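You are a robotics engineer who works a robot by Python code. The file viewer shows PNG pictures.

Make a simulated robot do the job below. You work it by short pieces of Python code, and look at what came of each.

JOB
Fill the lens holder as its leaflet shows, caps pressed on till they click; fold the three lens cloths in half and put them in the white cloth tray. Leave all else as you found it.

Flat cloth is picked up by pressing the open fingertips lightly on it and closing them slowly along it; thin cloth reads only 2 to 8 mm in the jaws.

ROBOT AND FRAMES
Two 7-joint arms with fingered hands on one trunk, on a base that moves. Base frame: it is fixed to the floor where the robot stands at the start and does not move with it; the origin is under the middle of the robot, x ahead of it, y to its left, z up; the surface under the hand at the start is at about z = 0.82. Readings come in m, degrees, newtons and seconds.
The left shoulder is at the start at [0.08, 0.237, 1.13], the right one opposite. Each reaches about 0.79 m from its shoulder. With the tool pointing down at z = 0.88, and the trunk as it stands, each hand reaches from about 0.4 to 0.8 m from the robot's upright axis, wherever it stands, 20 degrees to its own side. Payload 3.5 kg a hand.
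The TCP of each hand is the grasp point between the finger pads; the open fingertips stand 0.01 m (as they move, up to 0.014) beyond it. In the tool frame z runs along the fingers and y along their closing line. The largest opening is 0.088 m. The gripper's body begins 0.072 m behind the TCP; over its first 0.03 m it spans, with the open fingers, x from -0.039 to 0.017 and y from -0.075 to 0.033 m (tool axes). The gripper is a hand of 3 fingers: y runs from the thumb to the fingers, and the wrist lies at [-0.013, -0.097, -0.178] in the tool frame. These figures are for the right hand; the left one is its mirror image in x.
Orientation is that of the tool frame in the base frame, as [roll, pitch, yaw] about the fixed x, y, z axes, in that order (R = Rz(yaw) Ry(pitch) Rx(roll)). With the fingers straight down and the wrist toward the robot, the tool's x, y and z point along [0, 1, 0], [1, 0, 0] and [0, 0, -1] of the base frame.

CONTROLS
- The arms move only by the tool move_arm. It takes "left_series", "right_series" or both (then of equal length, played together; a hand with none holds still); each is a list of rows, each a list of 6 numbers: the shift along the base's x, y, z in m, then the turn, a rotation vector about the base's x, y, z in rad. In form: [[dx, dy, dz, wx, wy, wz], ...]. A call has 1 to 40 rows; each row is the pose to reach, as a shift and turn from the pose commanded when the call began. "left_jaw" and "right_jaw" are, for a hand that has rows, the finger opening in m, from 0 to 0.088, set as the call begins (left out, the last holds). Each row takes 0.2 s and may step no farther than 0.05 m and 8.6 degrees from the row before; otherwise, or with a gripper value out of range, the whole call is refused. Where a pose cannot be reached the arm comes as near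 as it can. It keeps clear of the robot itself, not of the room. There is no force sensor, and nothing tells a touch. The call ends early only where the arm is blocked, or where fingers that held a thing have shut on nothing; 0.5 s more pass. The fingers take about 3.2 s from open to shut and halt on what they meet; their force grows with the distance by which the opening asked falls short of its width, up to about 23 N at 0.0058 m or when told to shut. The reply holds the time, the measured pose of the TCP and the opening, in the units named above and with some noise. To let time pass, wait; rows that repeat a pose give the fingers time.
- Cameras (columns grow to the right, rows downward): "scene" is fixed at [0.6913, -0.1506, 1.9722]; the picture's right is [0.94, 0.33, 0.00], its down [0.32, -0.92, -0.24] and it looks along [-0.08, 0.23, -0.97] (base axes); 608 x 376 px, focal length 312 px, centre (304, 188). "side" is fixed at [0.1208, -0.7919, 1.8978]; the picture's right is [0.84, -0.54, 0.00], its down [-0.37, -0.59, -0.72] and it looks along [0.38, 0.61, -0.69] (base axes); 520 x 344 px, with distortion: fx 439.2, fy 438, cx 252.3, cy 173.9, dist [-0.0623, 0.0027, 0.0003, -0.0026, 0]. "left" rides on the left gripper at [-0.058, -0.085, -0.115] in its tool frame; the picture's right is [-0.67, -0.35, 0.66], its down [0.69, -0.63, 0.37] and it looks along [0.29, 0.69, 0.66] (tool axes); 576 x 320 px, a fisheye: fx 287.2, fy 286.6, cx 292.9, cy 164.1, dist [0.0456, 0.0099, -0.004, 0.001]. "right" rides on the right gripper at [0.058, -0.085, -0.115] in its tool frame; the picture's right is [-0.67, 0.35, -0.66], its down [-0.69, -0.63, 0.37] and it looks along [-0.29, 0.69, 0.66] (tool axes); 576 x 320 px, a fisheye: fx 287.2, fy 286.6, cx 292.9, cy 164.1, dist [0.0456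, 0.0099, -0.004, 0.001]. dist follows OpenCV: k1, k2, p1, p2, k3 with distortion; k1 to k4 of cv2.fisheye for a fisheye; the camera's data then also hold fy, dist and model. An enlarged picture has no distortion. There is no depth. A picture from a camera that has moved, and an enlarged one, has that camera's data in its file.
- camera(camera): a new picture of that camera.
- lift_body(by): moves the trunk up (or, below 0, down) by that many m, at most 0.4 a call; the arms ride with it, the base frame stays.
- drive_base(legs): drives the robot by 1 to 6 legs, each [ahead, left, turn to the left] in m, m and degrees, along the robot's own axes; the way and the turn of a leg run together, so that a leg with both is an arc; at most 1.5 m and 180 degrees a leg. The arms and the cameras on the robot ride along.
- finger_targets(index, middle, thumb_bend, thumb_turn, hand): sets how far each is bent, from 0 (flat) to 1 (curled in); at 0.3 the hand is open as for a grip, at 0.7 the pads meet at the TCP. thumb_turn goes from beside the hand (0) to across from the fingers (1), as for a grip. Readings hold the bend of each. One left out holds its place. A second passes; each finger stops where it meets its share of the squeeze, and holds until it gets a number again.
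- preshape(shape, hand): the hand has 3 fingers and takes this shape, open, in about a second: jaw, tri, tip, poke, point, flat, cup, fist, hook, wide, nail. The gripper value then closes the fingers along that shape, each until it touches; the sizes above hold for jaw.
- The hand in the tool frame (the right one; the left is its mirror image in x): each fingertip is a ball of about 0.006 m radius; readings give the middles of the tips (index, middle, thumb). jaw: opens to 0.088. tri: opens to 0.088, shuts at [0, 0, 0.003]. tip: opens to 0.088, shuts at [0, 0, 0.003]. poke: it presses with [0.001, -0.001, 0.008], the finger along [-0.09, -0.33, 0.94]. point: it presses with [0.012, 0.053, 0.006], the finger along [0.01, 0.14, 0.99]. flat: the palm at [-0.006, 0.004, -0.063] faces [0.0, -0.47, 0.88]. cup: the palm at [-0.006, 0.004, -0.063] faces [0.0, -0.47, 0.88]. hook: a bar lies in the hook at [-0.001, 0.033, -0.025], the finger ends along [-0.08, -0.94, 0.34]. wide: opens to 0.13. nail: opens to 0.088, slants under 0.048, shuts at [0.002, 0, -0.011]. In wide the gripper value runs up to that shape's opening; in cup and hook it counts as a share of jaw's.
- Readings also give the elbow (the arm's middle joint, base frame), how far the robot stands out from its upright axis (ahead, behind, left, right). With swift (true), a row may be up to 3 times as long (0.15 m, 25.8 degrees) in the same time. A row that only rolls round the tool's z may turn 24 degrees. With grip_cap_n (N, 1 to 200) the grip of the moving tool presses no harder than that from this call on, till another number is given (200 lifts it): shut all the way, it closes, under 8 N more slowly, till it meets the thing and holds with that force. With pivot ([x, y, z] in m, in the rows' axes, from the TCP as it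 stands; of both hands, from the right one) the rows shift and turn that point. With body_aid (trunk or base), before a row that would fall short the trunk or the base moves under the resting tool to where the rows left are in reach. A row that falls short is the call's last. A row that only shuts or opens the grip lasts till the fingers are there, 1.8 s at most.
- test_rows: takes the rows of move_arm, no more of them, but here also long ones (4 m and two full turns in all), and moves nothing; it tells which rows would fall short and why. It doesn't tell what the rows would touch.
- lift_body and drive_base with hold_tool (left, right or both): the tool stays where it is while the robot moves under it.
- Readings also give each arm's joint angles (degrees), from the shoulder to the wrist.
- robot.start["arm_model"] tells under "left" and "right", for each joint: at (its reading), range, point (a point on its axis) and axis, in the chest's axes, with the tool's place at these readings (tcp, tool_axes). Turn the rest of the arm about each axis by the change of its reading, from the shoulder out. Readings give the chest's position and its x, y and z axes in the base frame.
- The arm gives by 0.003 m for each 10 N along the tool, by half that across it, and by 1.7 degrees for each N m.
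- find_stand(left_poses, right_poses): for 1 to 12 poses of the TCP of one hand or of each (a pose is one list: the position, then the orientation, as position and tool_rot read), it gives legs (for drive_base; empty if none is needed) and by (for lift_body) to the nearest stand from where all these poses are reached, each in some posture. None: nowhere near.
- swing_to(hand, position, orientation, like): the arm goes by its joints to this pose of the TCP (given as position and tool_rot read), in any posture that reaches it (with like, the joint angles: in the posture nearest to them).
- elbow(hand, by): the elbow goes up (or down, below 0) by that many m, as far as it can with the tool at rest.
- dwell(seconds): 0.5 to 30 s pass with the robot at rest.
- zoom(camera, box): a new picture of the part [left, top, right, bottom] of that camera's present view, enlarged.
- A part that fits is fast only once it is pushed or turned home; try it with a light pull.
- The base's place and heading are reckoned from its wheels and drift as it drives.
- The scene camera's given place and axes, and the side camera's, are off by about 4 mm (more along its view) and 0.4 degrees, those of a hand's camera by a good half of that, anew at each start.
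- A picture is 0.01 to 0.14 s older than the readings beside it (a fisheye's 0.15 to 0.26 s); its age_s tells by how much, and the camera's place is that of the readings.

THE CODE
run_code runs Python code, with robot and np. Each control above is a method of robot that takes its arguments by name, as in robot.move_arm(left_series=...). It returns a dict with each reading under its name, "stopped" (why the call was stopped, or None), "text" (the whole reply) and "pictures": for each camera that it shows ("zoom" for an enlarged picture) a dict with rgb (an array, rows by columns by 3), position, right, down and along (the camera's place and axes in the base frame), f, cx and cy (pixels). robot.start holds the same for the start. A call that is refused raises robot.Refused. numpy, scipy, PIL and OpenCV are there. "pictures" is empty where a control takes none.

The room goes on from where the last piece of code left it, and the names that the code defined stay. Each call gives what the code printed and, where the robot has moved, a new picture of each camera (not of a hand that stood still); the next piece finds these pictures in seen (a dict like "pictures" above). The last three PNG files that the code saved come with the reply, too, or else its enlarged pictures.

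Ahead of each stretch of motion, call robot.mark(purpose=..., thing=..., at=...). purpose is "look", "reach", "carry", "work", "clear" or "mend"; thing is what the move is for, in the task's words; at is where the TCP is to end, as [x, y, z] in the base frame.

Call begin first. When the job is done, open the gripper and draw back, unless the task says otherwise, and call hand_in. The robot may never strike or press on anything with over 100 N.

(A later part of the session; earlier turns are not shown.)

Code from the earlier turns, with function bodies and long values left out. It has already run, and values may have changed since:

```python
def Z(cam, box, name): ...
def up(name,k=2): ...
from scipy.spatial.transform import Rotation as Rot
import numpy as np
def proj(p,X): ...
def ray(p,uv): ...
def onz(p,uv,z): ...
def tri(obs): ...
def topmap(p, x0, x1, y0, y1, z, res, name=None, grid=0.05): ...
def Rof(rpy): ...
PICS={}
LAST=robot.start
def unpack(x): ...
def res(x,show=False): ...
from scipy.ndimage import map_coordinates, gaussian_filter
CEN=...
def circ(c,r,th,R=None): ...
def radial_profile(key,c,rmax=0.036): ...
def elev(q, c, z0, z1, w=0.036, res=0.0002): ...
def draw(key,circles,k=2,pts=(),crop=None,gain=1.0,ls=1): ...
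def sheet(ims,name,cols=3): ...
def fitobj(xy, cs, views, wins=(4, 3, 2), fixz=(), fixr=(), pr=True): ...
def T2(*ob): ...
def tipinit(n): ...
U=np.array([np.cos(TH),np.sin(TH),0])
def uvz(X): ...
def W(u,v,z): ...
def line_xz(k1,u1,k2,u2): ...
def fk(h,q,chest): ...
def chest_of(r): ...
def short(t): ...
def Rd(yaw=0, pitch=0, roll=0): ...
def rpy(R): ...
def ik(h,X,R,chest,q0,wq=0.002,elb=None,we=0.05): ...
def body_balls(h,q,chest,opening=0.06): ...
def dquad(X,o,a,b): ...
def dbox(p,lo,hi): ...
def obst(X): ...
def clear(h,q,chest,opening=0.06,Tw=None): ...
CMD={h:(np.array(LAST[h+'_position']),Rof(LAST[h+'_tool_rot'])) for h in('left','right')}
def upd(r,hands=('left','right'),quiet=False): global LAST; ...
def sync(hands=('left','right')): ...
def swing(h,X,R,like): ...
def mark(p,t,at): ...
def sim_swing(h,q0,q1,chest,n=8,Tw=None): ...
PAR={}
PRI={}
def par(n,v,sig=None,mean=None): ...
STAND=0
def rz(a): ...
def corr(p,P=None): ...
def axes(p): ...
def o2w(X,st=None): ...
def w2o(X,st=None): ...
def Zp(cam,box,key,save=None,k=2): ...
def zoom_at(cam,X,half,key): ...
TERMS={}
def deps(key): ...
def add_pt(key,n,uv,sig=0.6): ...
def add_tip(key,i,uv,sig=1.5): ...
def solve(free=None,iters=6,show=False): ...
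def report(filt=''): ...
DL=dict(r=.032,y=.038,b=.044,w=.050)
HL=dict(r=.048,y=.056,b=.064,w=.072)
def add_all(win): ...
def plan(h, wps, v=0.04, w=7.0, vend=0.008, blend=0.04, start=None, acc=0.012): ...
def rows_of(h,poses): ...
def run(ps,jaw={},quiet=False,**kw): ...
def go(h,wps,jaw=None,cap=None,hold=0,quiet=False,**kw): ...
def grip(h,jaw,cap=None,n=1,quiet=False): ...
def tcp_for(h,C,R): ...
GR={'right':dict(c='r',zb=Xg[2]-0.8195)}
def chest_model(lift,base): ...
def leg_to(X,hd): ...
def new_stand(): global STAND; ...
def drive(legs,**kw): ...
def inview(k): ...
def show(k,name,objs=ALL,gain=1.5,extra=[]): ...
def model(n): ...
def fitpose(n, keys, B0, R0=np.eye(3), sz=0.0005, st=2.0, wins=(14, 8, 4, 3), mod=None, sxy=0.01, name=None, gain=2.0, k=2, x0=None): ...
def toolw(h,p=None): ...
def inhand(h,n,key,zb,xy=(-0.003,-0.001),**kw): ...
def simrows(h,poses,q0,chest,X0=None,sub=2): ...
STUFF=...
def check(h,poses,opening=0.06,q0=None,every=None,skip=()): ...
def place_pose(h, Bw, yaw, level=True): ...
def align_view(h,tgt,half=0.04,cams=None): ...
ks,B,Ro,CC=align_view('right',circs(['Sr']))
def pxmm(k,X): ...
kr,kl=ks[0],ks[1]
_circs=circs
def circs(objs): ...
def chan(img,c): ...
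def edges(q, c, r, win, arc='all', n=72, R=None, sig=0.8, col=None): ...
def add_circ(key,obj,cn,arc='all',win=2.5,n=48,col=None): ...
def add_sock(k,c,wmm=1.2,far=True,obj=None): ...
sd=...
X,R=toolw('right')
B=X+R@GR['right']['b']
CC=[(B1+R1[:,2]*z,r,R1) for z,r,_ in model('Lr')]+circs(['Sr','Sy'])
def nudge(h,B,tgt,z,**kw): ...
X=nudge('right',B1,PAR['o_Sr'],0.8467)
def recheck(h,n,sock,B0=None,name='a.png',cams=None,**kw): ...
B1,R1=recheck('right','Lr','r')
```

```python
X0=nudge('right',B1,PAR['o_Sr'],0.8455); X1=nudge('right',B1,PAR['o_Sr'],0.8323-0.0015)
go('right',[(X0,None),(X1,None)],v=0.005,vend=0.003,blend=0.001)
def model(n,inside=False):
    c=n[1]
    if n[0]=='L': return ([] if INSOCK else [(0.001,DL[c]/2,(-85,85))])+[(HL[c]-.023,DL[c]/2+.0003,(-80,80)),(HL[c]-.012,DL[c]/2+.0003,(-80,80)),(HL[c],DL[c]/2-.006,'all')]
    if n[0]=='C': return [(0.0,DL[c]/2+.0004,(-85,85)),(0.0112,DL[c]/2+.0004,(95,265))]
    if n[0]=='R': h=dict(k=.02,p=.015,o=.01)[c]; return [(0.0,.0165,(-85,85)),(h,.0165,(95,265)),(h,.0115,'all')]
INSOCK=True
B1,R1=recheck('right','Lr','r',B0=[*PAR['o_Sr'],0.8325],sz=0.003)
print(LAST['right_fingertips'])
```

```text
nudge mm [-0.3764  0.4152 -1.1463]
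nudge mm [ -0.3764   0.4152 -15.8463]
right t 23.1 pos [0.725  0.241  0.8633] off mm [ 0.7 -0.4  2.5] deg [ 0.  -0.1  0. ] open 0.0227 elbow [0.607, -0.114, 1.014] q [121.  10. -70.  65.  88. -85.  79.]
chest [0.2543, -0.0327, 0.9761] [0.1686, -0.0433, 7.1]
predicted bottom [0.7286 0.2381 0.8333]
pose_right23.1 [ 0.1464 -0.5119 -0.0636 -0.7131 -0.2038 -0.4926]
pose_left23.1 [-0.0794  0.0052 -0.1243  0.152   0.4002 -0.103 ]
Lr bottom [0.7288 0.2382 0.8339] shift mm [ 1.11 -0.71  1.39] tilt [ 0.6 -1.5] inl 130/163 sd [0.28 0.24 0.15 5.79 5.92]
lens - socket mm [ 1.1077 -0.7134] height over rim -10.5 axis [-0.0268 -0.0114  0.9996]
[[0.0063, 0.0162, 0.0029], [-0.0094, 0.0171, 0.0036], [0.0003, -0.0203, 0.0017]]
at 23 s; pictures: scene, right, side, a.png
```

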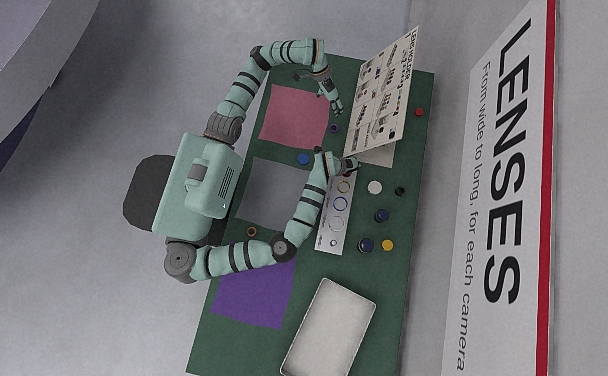

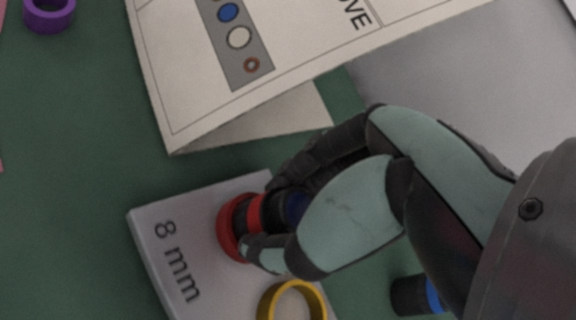

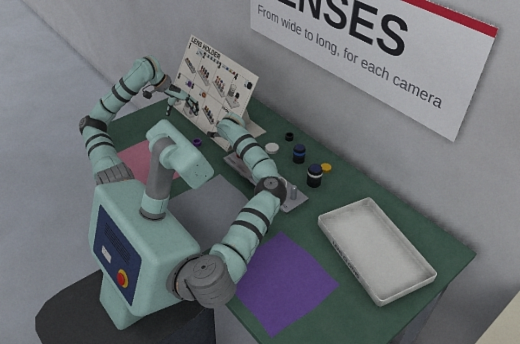

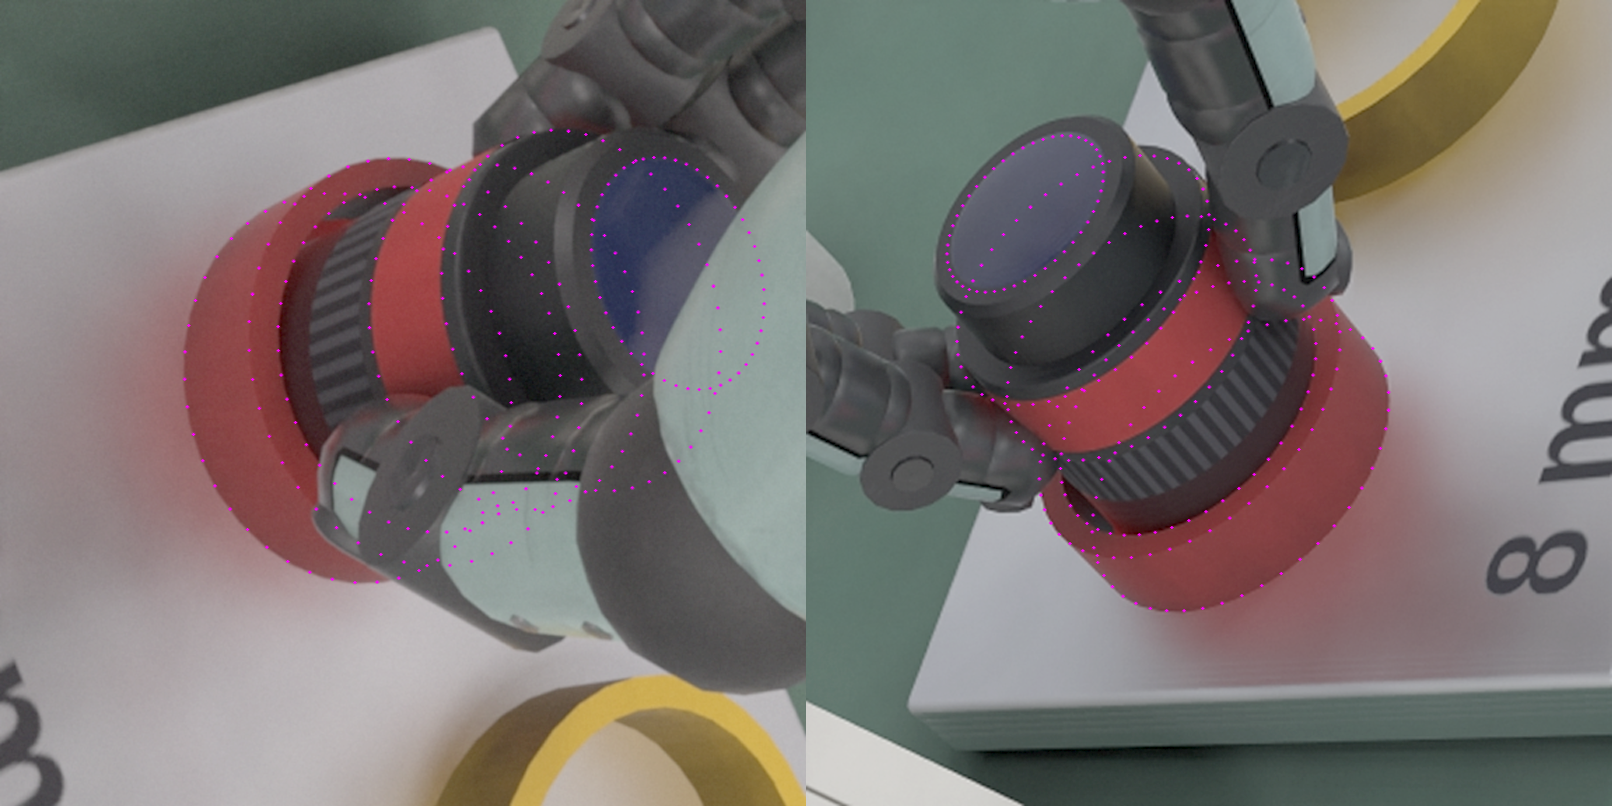

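```python
Xs=CMD['right'][0].copy()
mark('work','red lens',Xs)
go('right',[(Xs-[0,0,0.004],None)],v=0.003)
Ba,_=recheck('right','Lr','r',B0=[*PAR['o_Sr'],0.8335],sz=0.003,name='b.png')
go('right',[(Xs+[0,0,0.006],None)],v=0.005)
Bb,_=recheck('right','Lr','r',B0=[*PAR['o_Sr'],0.835],sz=0.003,wins=(20,12,6,3))
```

```text
right t 23.8 pos [0.7249 0.2411 0.8619] off mm [ 0.6 -0.3  5.1] deg [ 0.1 -0.1 -0.1] open 0.0231 elbow [0.607, -0.114, 1.013] q [120.  10. -70.  65.  87. -85.  79.]
chest [0.2538, -0.0328, 0.9762] [0.1686, -0.0433, 7.1]
predicted bottom [0.7286 0.2382 0.8319]
pose_right23.8 [ 0.1196 -0.6861 -0.0877 -0.8268 -0.1085 -0.6595]
pose_left23.8 [-0.1852 -0.1329 -0.1162 -0.1578  0.6387 -0.573 ]
Lr bottom [0.7274 0.2379 0.834 ] shift mm [-0.34 -1.    0.47] tilt [0.2 0.1] inl 163/193 sd [0.29 0.27 0.11 6.14 5.88]
lens - socket mm [-0.3354 -0.9992] height over rim -10.4 axis [-0.     -0.0045  1.    ]
right t 24.8 pos [0.725  0.2412 0.8665] off mm [ 0.7 -0.2 -0.3] deg [-0.  0.  0.] open 0.0227 elbow [0.607, -0.114, 1.016] q [121.  10. -70.  64.  88. -86.  79.]
chest [0.255, -0.0324, 0.9758] [0.1686, -0.0433, 7.1]
predicted bottom [0.7286 0.2382 0.8365]
pose_right24.8 [-0.3654 -0.5946 -0.5988 -0.8547  0.7194 -0.5528]
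pose_left24.8 [-0.1385  0.0037 -0.1849  0.2518  0.6405 -0.1923]
Lr bottom [0.7293 0.2374 0.8374] shift mm [ 1.59 -1.55  2.45] tilt [-0.8 -2.7] inl 129/171 sd [0.27 0.31 0.17 7.47 6.4 ]
lens - socket mm [ 1.5922 -1.5548] height over rim -7.0 axis [-0.0472  0.015   0.9988]
at 25 s; pictures: scene, right, side, b.png, a.png
```

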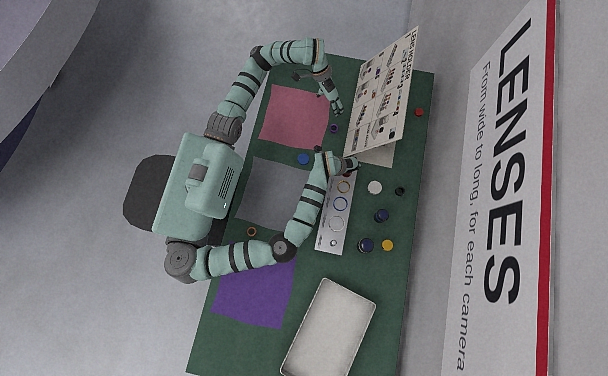

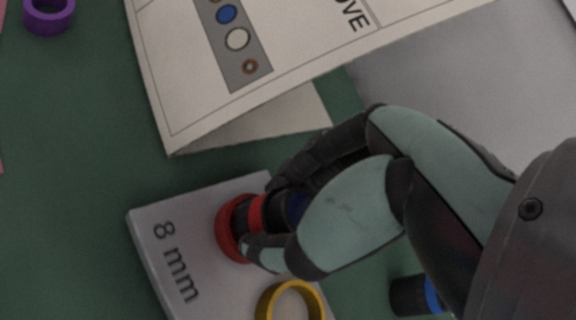

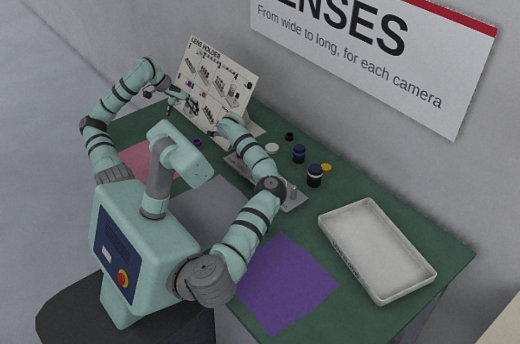

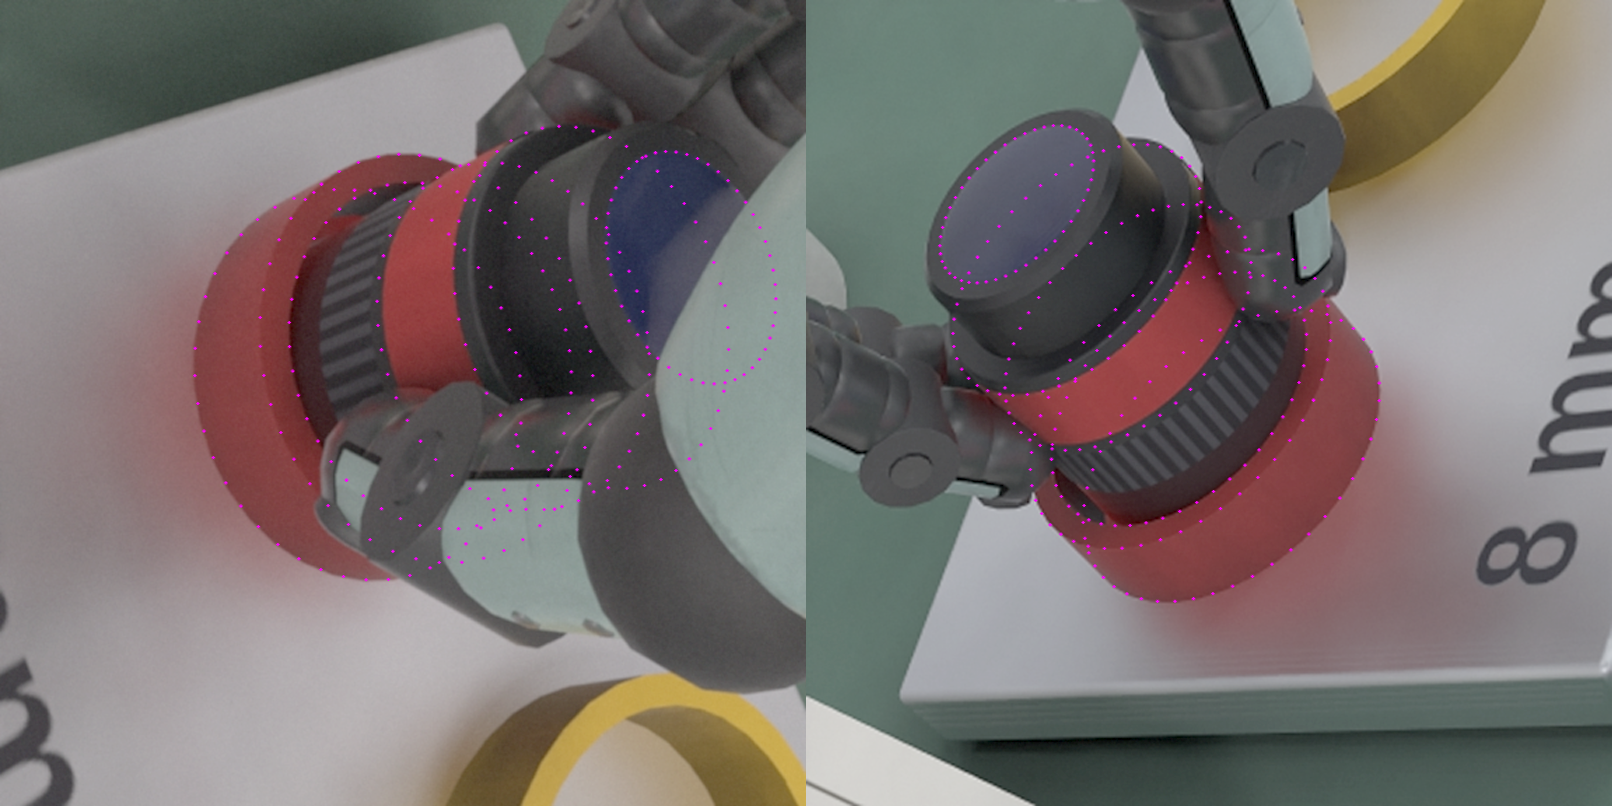

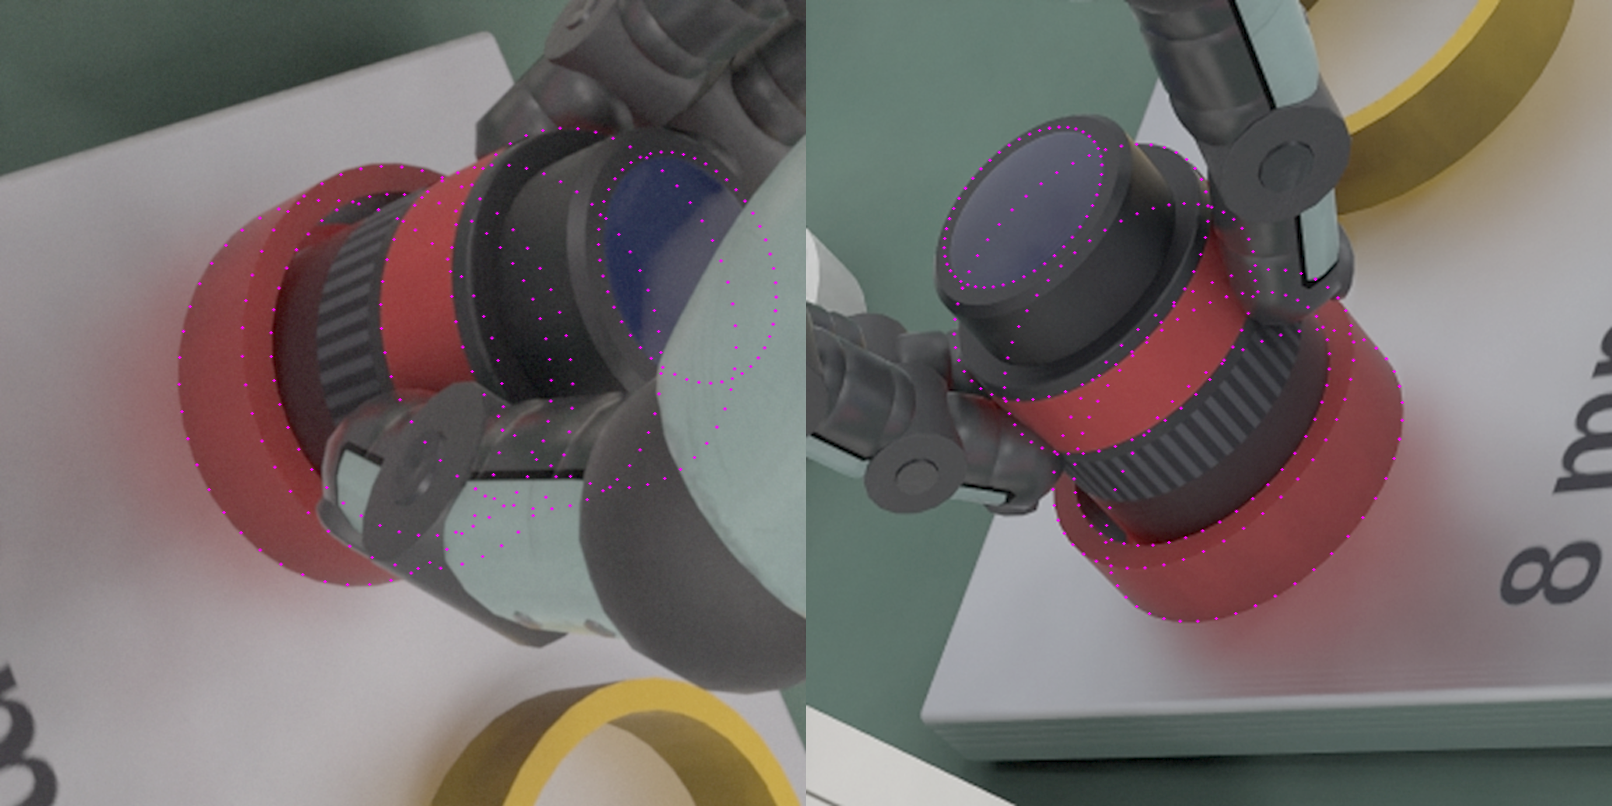

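```python
ZT=0.8190
for i,c in enumerate('rybw'): HL[c]=0.047+0.008*i
def model(n):
    c=n[1]
    if n[0]=='L': return ([] if INSOCK else [(0.0018,DL[c]/2,(-85,85),None)])+[(HL[c]-.023,DL[c]/2+.0002,(-80,80),(c,1)),(HL[c]-.012,DL[c]/2+.0002,(-80,80),(c,-1)),(HL[c],DL[c]/2-.006,'all',('b',1))]
    if n[0]=='C': return [(0.0,DL[c]/2+.0004,(-85,85),(c,1)),(0.0112,DL[c]/2+.0004,(95,265),(c,1))]
    if n[0]=='R': h=dict(k=.02,p=.015,o=.01)[c]; return [(0.0,.0165,(-85,85),(c,1)),(h,.0165,(95,265),(c,1)),(h,.0115,'all',None)]
def fitpose(n,keys,B0,R0=np.eye(3),sz=0.0005,st=2.0,wins=(16,8,4,3),mod=None,sxy=0.01,name=None,gain=2.0,k=2):
    mod=mod or model(n); Q=[corr(PICS[a]) for a in keys]; x=np.zeros(5)
    def pose(x): return np.array(B0)+x[:3],Rot.from_rotvec([x[3],x[4],0]).as_matrix()@R0
    for w in wins:
        B,R=pose(x); E=[]
        for q in Q:
            mmpx=np.linalg.norm(B-q['position'])/q['f']*1000; ww=max(2,w*0.15/mmpx)
            for z,r,arc,col in mod: E.append((q,z,r,max(mmpx*.7,0.15)/mmpx)+edges(q,B+R[:,2]*z,r,ww,arc,n=72,R=R,col=col))
        def f(x):
            B,R=pose(x); return np.concatenate([((proj(q,circ(B+R[:,2]*z,r,th,R))-uv)*nn).sum(1)/s for q,z,r,s,th,uv,nn in E if len(th)])
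        for it in range(10):
            r=f(x); J=np.array([(f(x+1e-6*e)-r)/1e-6 for e in np.eye(5)]).T; sc=max(1.0,w/4); wt=0.15/(1+(r/sc)**2)
            Pw=1/np.array([sxy,sxy,sz,np.radians(st),np.radians(st)])**2; H=J.T@(J*wt[:,None])+np.diag(Pw); x=x-np.linalg.solve(H,J.T@(wt*r)+Pw*x)
    B,R=pose(x); r=f(x)
    print(n,'bottom',B,'shift mm',np.round(x[:3]*1000,2),'axis',np.round(R[:2,2],3),'inl %d/%d'%((abs(r)<1.5).sum(),len(r)),'sd',np.round(np.sqrt(np.diag(np.linalg.inv(H)))*1000,2))
    if name: sheet([draw(a,mc(n,B,R,mod),k=k,gain=gain) for a in keys],name,len(keys))
    return B,R
def mc(n,B,R,mod=None): return [(B+R[:,2]*m[0],m[1],R) for m in (mod or model(n))]
def align_view(h,half=0.04,cams=None,dz=0.008):
    X,R=toolw(h); B=X+R@GR[h]['b']; ks=[]
    for cam in cams or [h,'left' if h=='right' else 'right']:
        k='%s_%s'%(cam,LAST['time'])
        if zoom_at(cam,B+[0,0,dz],half,k) is not None: ks.append(k)
    a=R@GR[h]['a']; Ro=Rot.align_vectors([a],[[0,0,1.]])[0].as_matrix(); return ks,B,Ro
def recheck(h,n,sock,B0=None,name='a.png',cams=None,half=0.045,**kw):
    ks,B,Ro=align_view(h,half,cams)
    for k in ks: deps(k)
    fr=['pose_'+PICS[k]['pose'] for k in ks if PICS[k]['cam'] in('left','right')]
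    for wmm in(2,1):
        for k in ks: add_sock(k,sock,wmm,far=False)
        solve(free=fr,iters=4)
    for f in fr: print(f,PAR[f]*1000)
    B1,R1=fitpose(n,ks,B if B0 is None else B0,Ro,**kw)
    print('lens - socket mm',(B1[:2]-PAR['o_S'+sock])*1000,'height over rim',round((B1[2]-.8444)*1000,1))
    sheet([draw(k,mc(n,B1,R1)+circs(['S'+sock]),gain=1.6,k=1.4) for k in ks],name,len(ks)); return B1,R1
def tcp_for(h,C,R): return w2o(C)-R@np.array([-0.002 if h=='right' else 0.002,0,0])
X,R=CMD['right']; Xd=X-[0,0,0.0048]
STUFF['Lr']=(*PAR['o_Sr'],.016,.880)
Xy=tcp_for('right',[*PAR['o_Ly'],0.858],Rd(45))
p2=plan('right',[(Xd+[0,0,0.055],None),(Xy+[0,0,0.06],Rd(45)),(Xy,Rd(45))],start=(Xd,R),vend=0.005,blend=0.02)
check('right',p2,0.056,skip=('Ly','Lr'))
```

```text
right 15 rows; end q [100.  74. -56. 144.  99. -87.  87.] elbow [ 0.5781 -0.4437  1.0191] {'wall': (0.255, 'finger', 0), 'table': (0.087, 'palm', 14), 'leaflet': (0.024, 'finger', 0), 'Lb': (0.154, 'finger', 3), 'Lw': (0.169, 'finger', 7), 'post': (0.096, 'finger', 14)}
   every row is in reach
at 25 s; pictures: scene, side
```

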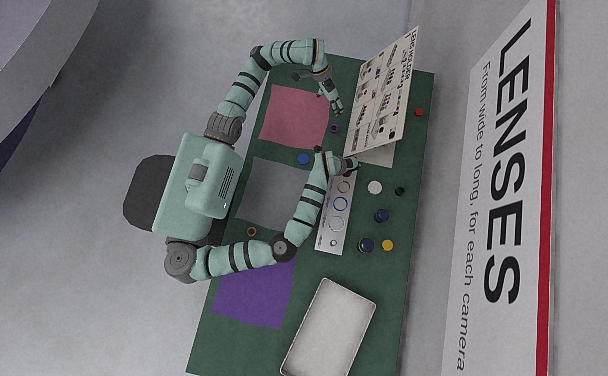

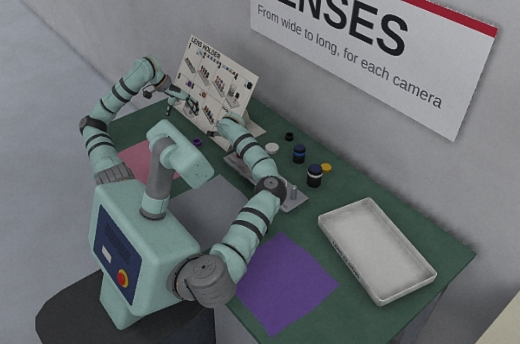

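```python
Ry=Rd(75); Xy=tcp_for('right',[*PAR['o_Ly'],0.858],Ry)
p2=plan('right',[(Xd+[0,0,0.055],None),(Xy+[0,0,0.06],Ry),(Xy,Ry)],start=(Xd,R),vend=0.005,blend=0.02)
qs=check('right',p2,0.056,skip=('Ly','Lr'))
assert qs[-1][3]<140
mark('carry','red lens',Xd)
go('right',[(Xd,None)],v=0.004)
mark('clear','red lens',Xd+[0,0,0.05])
grip('right',0.046,quiet=True)
mark('reach','yellow lens',Xy)
run({'right':p2},{'right':0.058})
print(LAST['right_fingertips'])
zoom_at('right',[*PAR['o_Ly'],.85],0.04,'t1'); zoom_at('left',[*PAR['o_Sr'],.86],0.04,'t2')
INSOCK=False; fitpose('Ly',['t1'],[*PAR['o_Ly'],ZT],st=0.3,name='a.png')
INSOCK=True; fitpose('Lr',['t2'],[*PAR['o_Sr'],0.8326],sz=0.001,st=0.5,name='b.png',k=1.3)
```

```text
right 15 rows; end q [ 85.  73. -42. 137. 113. -79.  40.] elbow [ 0.5695 -0.4587  0.9744] {'wall': (0.255, 'finger', 0), 'table': (0.085, 'palm', 14), 'leaflet': (0.024, 'finger', 0), 'Lb': (0.158, 'finger', 3), 'Lw': (0.18, 'finger', 6), 'post': (0.113, 'finger', 8)}
   every row is in reach
right t 25.4 pos [0.7252 0.2415 0.863 ] off mm [0.9 0.1 1. ] deg [-0.  0.  0.] open 0.0227 elbow [0.607, -0.114, 1.014] q [121.  10. -70.  64.  88. -85.  79.]
chest [0.2549, -0.0324, 0.9759] [0.1686, -0.0433, 7.1]
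right t 30.9 pos [ 0.6047 -0.081   0.8576] off mm [ 1.   0.2 -0.4] deg [-0.   0.   0.2] open 0.057 elbow [0.568, -0.46, 0.982] q [ 88.  74. -45. 137. 112. -76.  40.]
chest [0.2549, -0.034, 0.9754] [0.1686, -0.0433, 7.1]
[[0.0053, 0.0343, 0.0038], [-0.0091, 0.0352, 0.0036], [0.0003, -0.0359, 0.0019]]
Ly bottom [ 0.6073 -0.0819  0.8198] shift mm [0.13 0.35 0.78] axis [0.006 0.005] inl 96/112 sd [0.16 0.16 0.3  2.62 2.6 ]
Lr bottom [0.7297 0.2371 0.8323] shift mm [ 2.   -1.87 -0.25] axis [ 0. -0.] inl 107/120 sd [0.72 0.51 0.55 5.64 5.64]
at 31 s; pictures: scene, right, side, a.png, b.png
```

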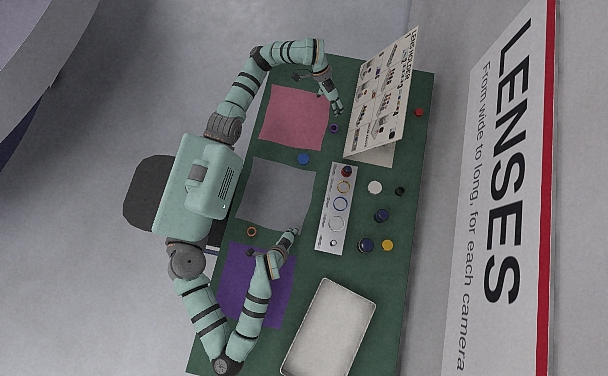

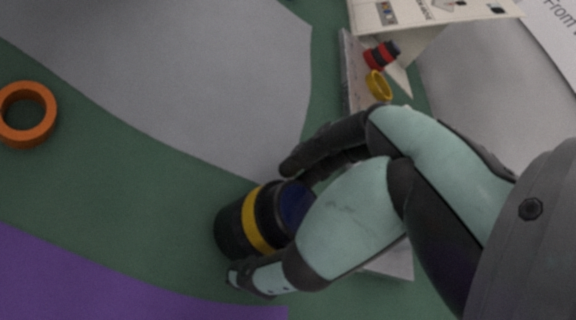

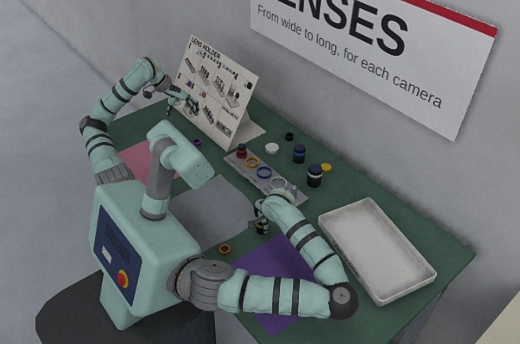

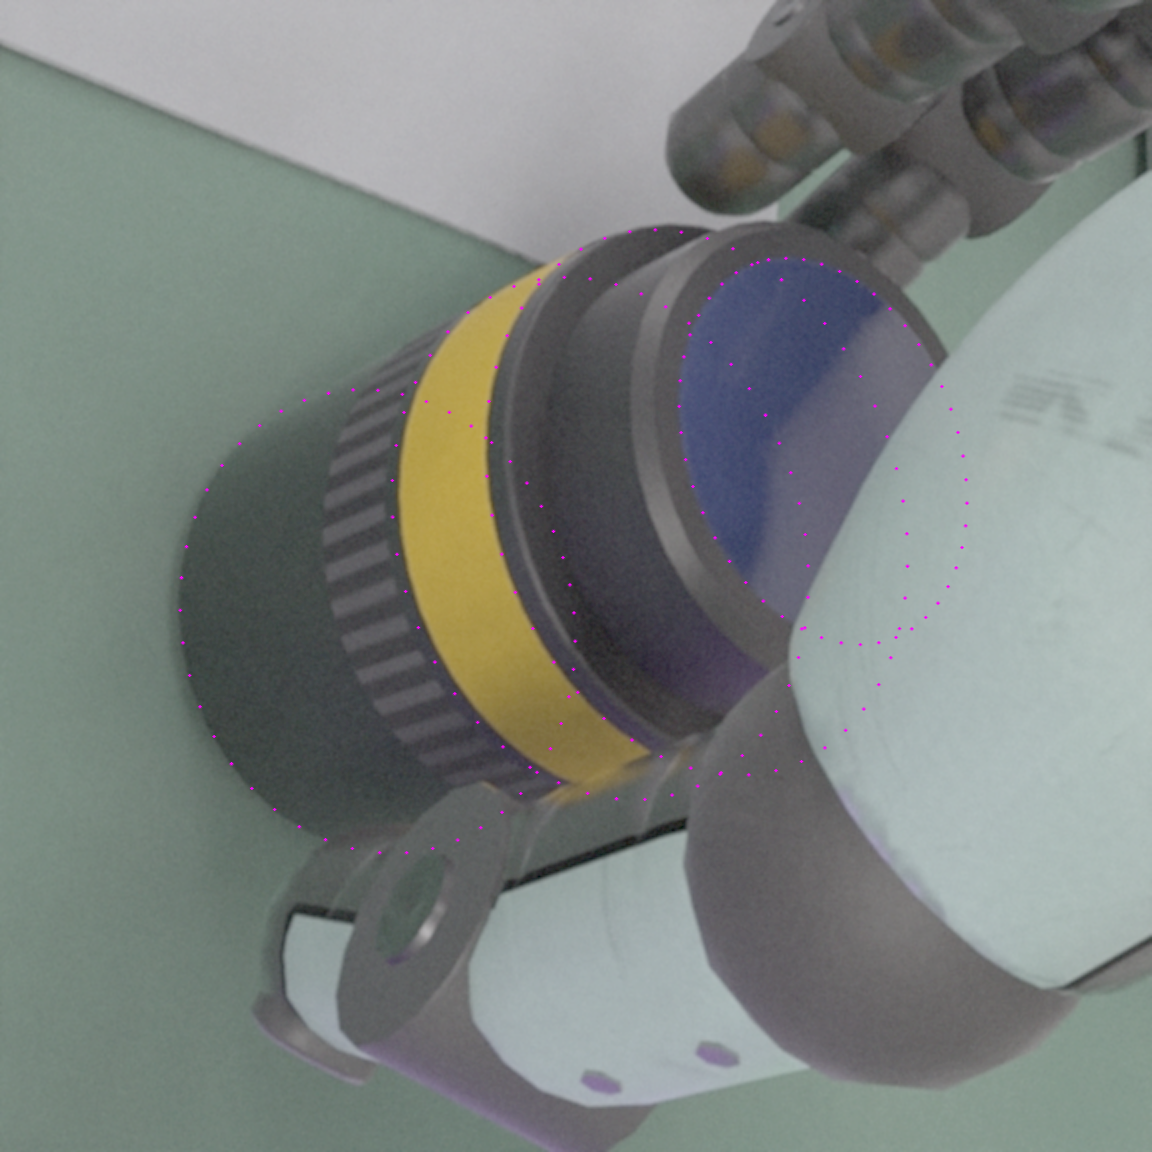

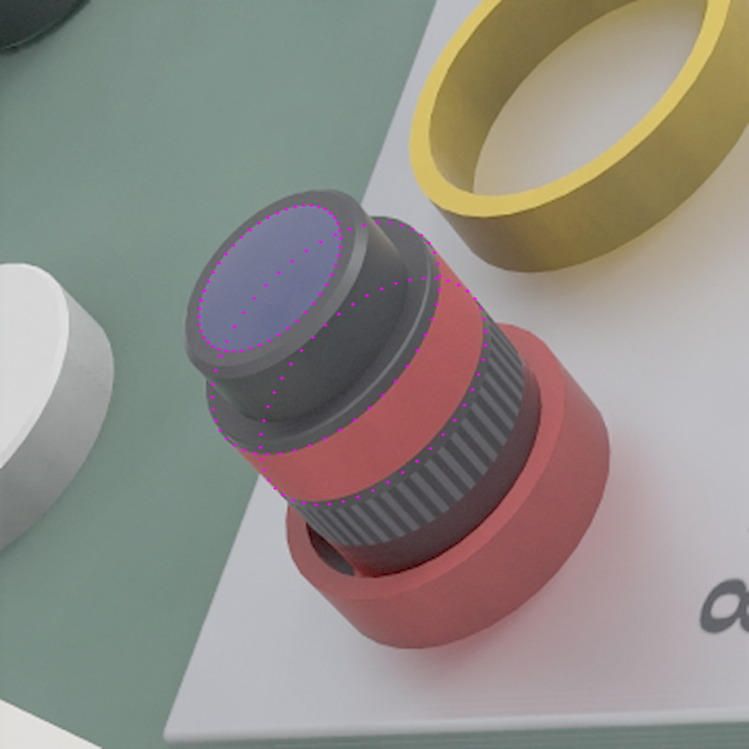

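```python
def take_lens(h,n,name='c.png'):
    global INSOCK
    grip(h,0.0,cap=15); print(LAST[h+'_fingertips'])
    X,R=toolw(h); k='g_%s'%LAST['time']; zoom_at(h,X-[0,0,0.015],0.04,k); INSOCK=False
    return inhand(h,n,k,X[2]-ZT-0.0004,xy=(-0.002,0),name=name,k=1.3)
take_lens('right','Ly')
del STUFF['Ly']
Xg=CMD['right'][0]; Xh,Rh=place_pose('right',[*PAR['o_Sy'],0.849],40)
pp=plan('right',[(Xg+[0,0,0.05],None),(Xh+[-0.005,-0.005,0.03],Rh),(Xh,Rh)],vend=0.004,blend=0.025); qs=check('right',pp,0.05)
print([np.round(p[0],3).tolist() for p in pp])
mark('carry','yellow lens',Xh-[0,0,0.017])
run({'right':pp})
B1,R1=recheck('right','Ly','y')
```

```text
right t 32.7 pos [ 0.6045 -0.0811  0.8574] off mm [ 0.8  0.1 -0.6] deg [-0.   0.   0.2] open 0.0308 elbow [0.568, -0.46, 0.982] q [ 88.  74. -45. 137. 112. -76.  40.]
chest [0.2549, -0.0341, 0.9754] [0.1686, -0.0433, 7.1]
[[0.0052, 0.0206, 0.003], [-0.0092, 0.0202, 0.0032], [0.0013, -0.024, 0.0032]]
Ly bottom [ 0.6061 -0.0833  0.8198] shift mm [-1.83 -1.23  0.41] axis [0.011 0.006] inl 87/105 sd [0.16 0.16 0.37 3.38 2.82]
in tool [-0.5491 -1.6587 37.5899] [-0.0087  0.0087 -0.9999]
right 12 rows; end q [120.  22. -69.  78.  93. -87.  77.] elbow [ 0.6307 -0.1743  1.0264] {'wall': (0.256, 'finger', 11), 'table': (0.102, 'palm', 0), 'leaflet': (0.083, 'finger', 11), 'Lb': (0.122, 'finger', 11), 'Lw': (0.163, 'finger', 5), 'post': (0.101, 'finger', 3), 'Lr': (0.027, 'finger', 11)}
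   every row is in reach
[[0.604, -0.081, 0.876], [0.607, -0.074, 0.903], [0.624, -0.04, 0.909], [0.641, -0.005, 0.911], [0.658, 0.031, 0.912], [0.676, 0.067, 0.913], [0.693, 0.103, 0.914], [0.709, 0.135, 0.915], [0.721, 0.161, 0.916], [0.73, 0.177, 0.908], [0.733, 0.18, 0.894], [0.734, 0.181, 0.887]]
right t 35.6 pos [0.7343 0.1822 0.8859] off mm [ 0.5  0.7 -0.7] deg [ 0.1 -0.   0. ] open 0.029 elbow [0.63, -0.175, 1.026] q [119.  22. -68.  78.  92. -87.  77.]
chest [0.255, -0.0326, 0.976] [0.1686, -0.0433, 7.1]
pose_right35.6 [ 0.3955 -0.7503  0.1457 -1.0426 -0.7028 -0.7184]
pose_left35.6 [-0.1974 -0.2698 -0.0747 -0.5012  0.4928 -1.0336]
Ly bottom [0.7362 0.1788 0.8484] shift mm [ 0.67 -1.34  0.07] axis [ 0.003 -0.009] inl 197/223 sd [0.1  0.1  0.07 2.07 1.88]
lens - socket mm [ 1.1623 -0.5293] height over rim 4.0
at 36 s; pictures: scene, right, side, c.png, a.png
```

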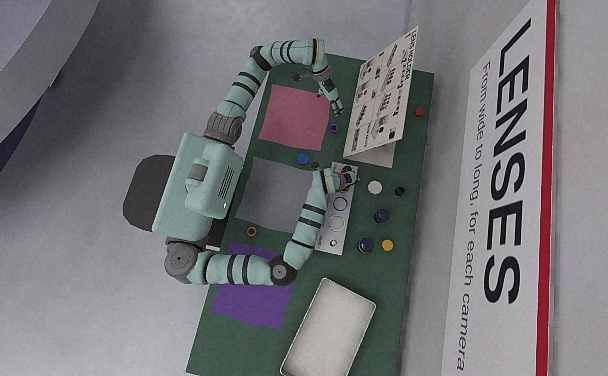

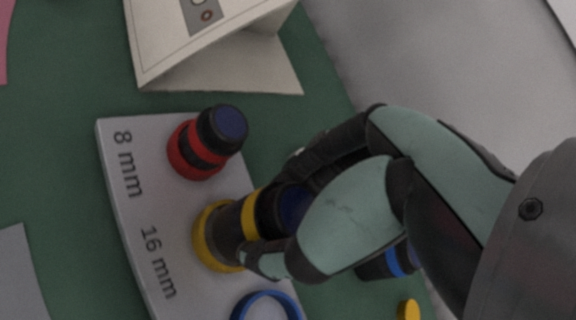

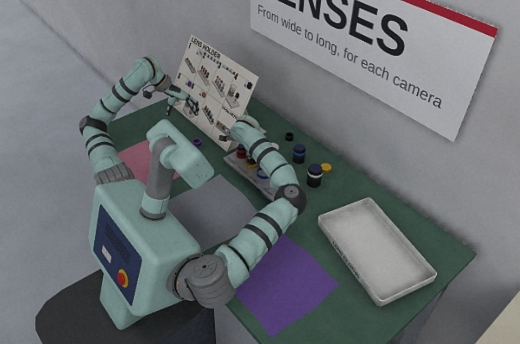

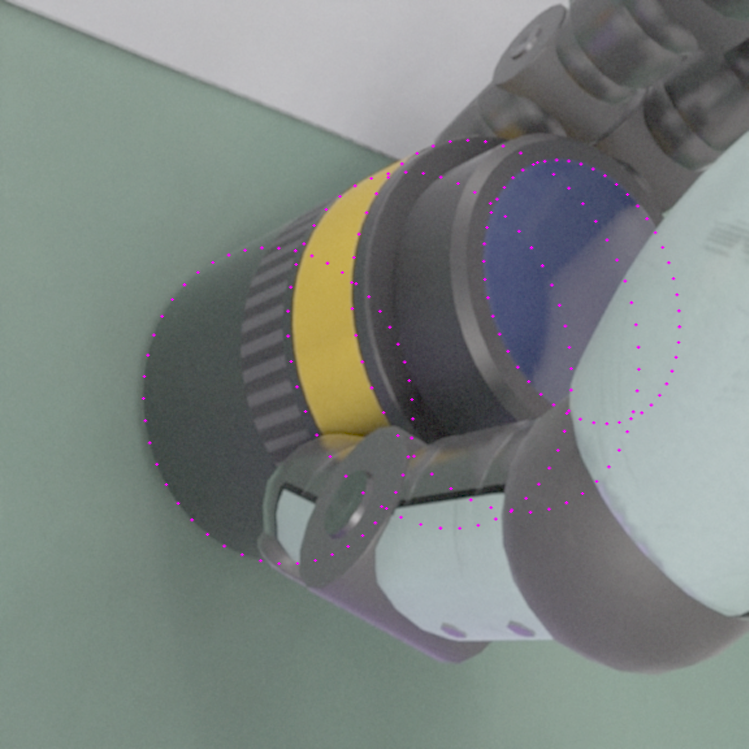

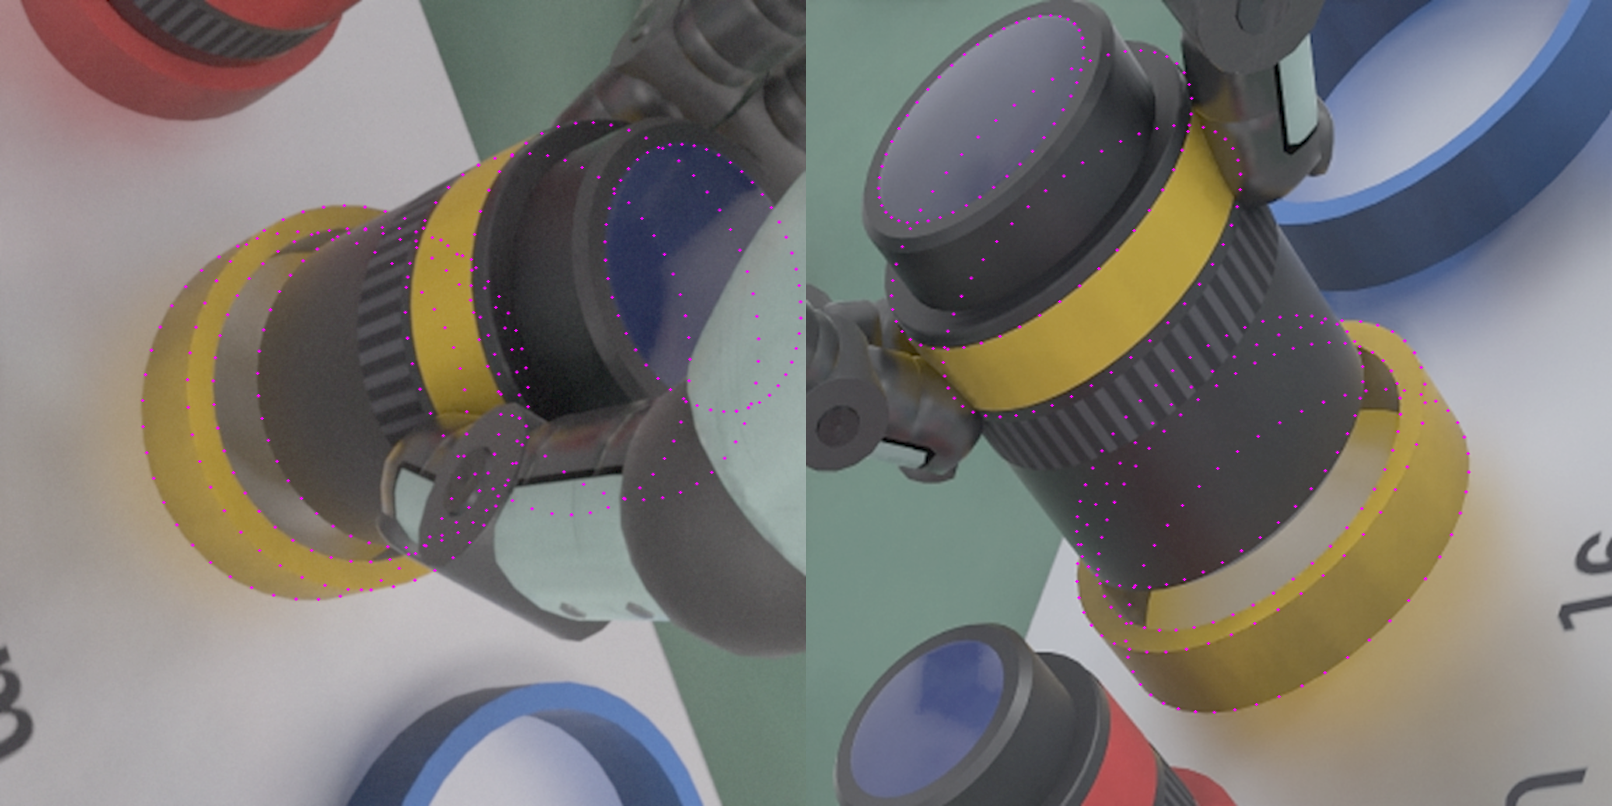

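```python
def seat_lens(h,n,B1):
    global INSOCK
    c=n[1]; X0=nudge(h,B1,PAR['o_S'+c],0.8455); X1=nudge(h,B1,PAR['o_S'+c],0.8325-0.001)
    go(h,[(X0,None),(X1,None)],v=0.005,vend=0.003,blend=0.001); INSOCK=True
    B,R=recheck(h,n,c,B0=[*PAR['o_S'+c],0.8328],sz=0.003,name='b.png')
    assert B[2]<0.8345, 'not seated'
    STUFF[n]=(*PAR['o_S'+c],DL[c]/2,0.8326+HL[c])
def next_lens(h,prev,n,yaw,word,zc):
    c=n[1]; X,R=CMD[h]; Rn=Rd(yaw); Xn=tcp_for(h,[*PAR['o_'+n],ZT+HL[c]-0.0155],Rn)
    p2=plan(h,[([X[0],X[1],zc],None),([Xn[0],Xn[1],zc],Rn),(Xn,Rn)],vend=0.005,blend=0.018)
    qs=check(h,p2,DL[c]+0.02,skip=(prev,n)); assert 8<qs[-1][3]<140
    mark('clear',WORD[prev],X+[0,0,0.05]); grip(h,DL[prev[1]]+0.014,quiet=True)
    mark('reach',word,Xn); run({h:p2},{h:DL[c]+0.02})
WORD={'L'+c:w+' lens' for c,w in zip('rybw',['red','yellow','blue','white'])}
WORD.update({'C'+c:w+' cap' for c,w in zip('rybw',['red','yellow','blue','white'])}); WORD.update(Rk='black ring',Rp='purple ring',Ro='orange ring')
seat_lens('right','Ly',B1)
next_lens('right','Ly','Lb',35,'blue lens',0.925)
zoom_at('right',[*PAR['o_Lb'],.855],0.045,'t1'); INSOCK=False; fitpose('Lb',['t1'],[*PAR['o_Lb'],ZT],st=0.3,name='a.png',k=1.3)
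X,R=toolw('right'); print(R.T@(np.array([*PAR['o_Lb'],ZT])-X))
```

```text
nudge mm [-1.1627  0.5285 -2.8688]
nudge mm [ -1.1627   0.5285 -16.8688]
right t 36.7 pos [0.7339 0.1824 0.8709] off mm [1.2 0.4 1.2] deg [ 0.1 -0.   0. ] open 0.029 elbow [0.632, -0.176, 1.017] q [118.  22. -69.  79.  90. -86.  78.]
chest [0.2546, -0.0328, 0.9762] [0.1686, -0.0433, 7.1]
pose_right36.7 [ 0.1346 -0.5858 -0.0691 -0.8058 -0.2143 -0.5507]
pose_left36.7 [-0.1596 -0.1249 -0.1705 -0.0344  0.6464 -0.6153]
Ly bottom [0.7357 0.1791 0.8336] shift mm [ 0.63 -0.23  0.83] axis [-0.004 -0.01 ] inl 163/181 sd [0.26 0.24 0.07 4.46 4.26]
lens - socket mm [ 0.6347 -0.2312] height over rim -10.8
right 10 rows; end q [116.  18. -63.  40.  93. -76.  42.] elbow [ 0.6281 -0.1574  1.0044] {'wall': (0.099, 'finger', 7), 'table': (0.093, 'palm', 9), 'leaflet': (0.08, 'finger', 0), 'Lw': (0.066, 'thumb', 9), 'post': (0.096, 'fore', 9), 'Lr': (0.026, 'finger', 0)}
   every row is in reach
right t 41.4 pos [0.8938 0.1199 0.8661] off mm [ 0.4 -0.7 -0.4] deg [-0.1  0.  -0. ] open 0.0648 elbow [0.628, -0.159, 1.001] q [115.  18. -61.  41.  91. -77.  42.]
chest [0.2553, -0.033, 0.976] [0.1686, -0.0433, 7.1]
Lb bottom [0.8964 0.1165 0.819 ] shift mm [ 0.2  -1.84 -0.01] axis [ 0. -0.] inl 6/9 sd [0.32 0.23 0.5  5.23 5.23]
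[-0.0011  0.0002  0.0471]
at 41 s; pictures: scene, right, side, b.png, a.png
```

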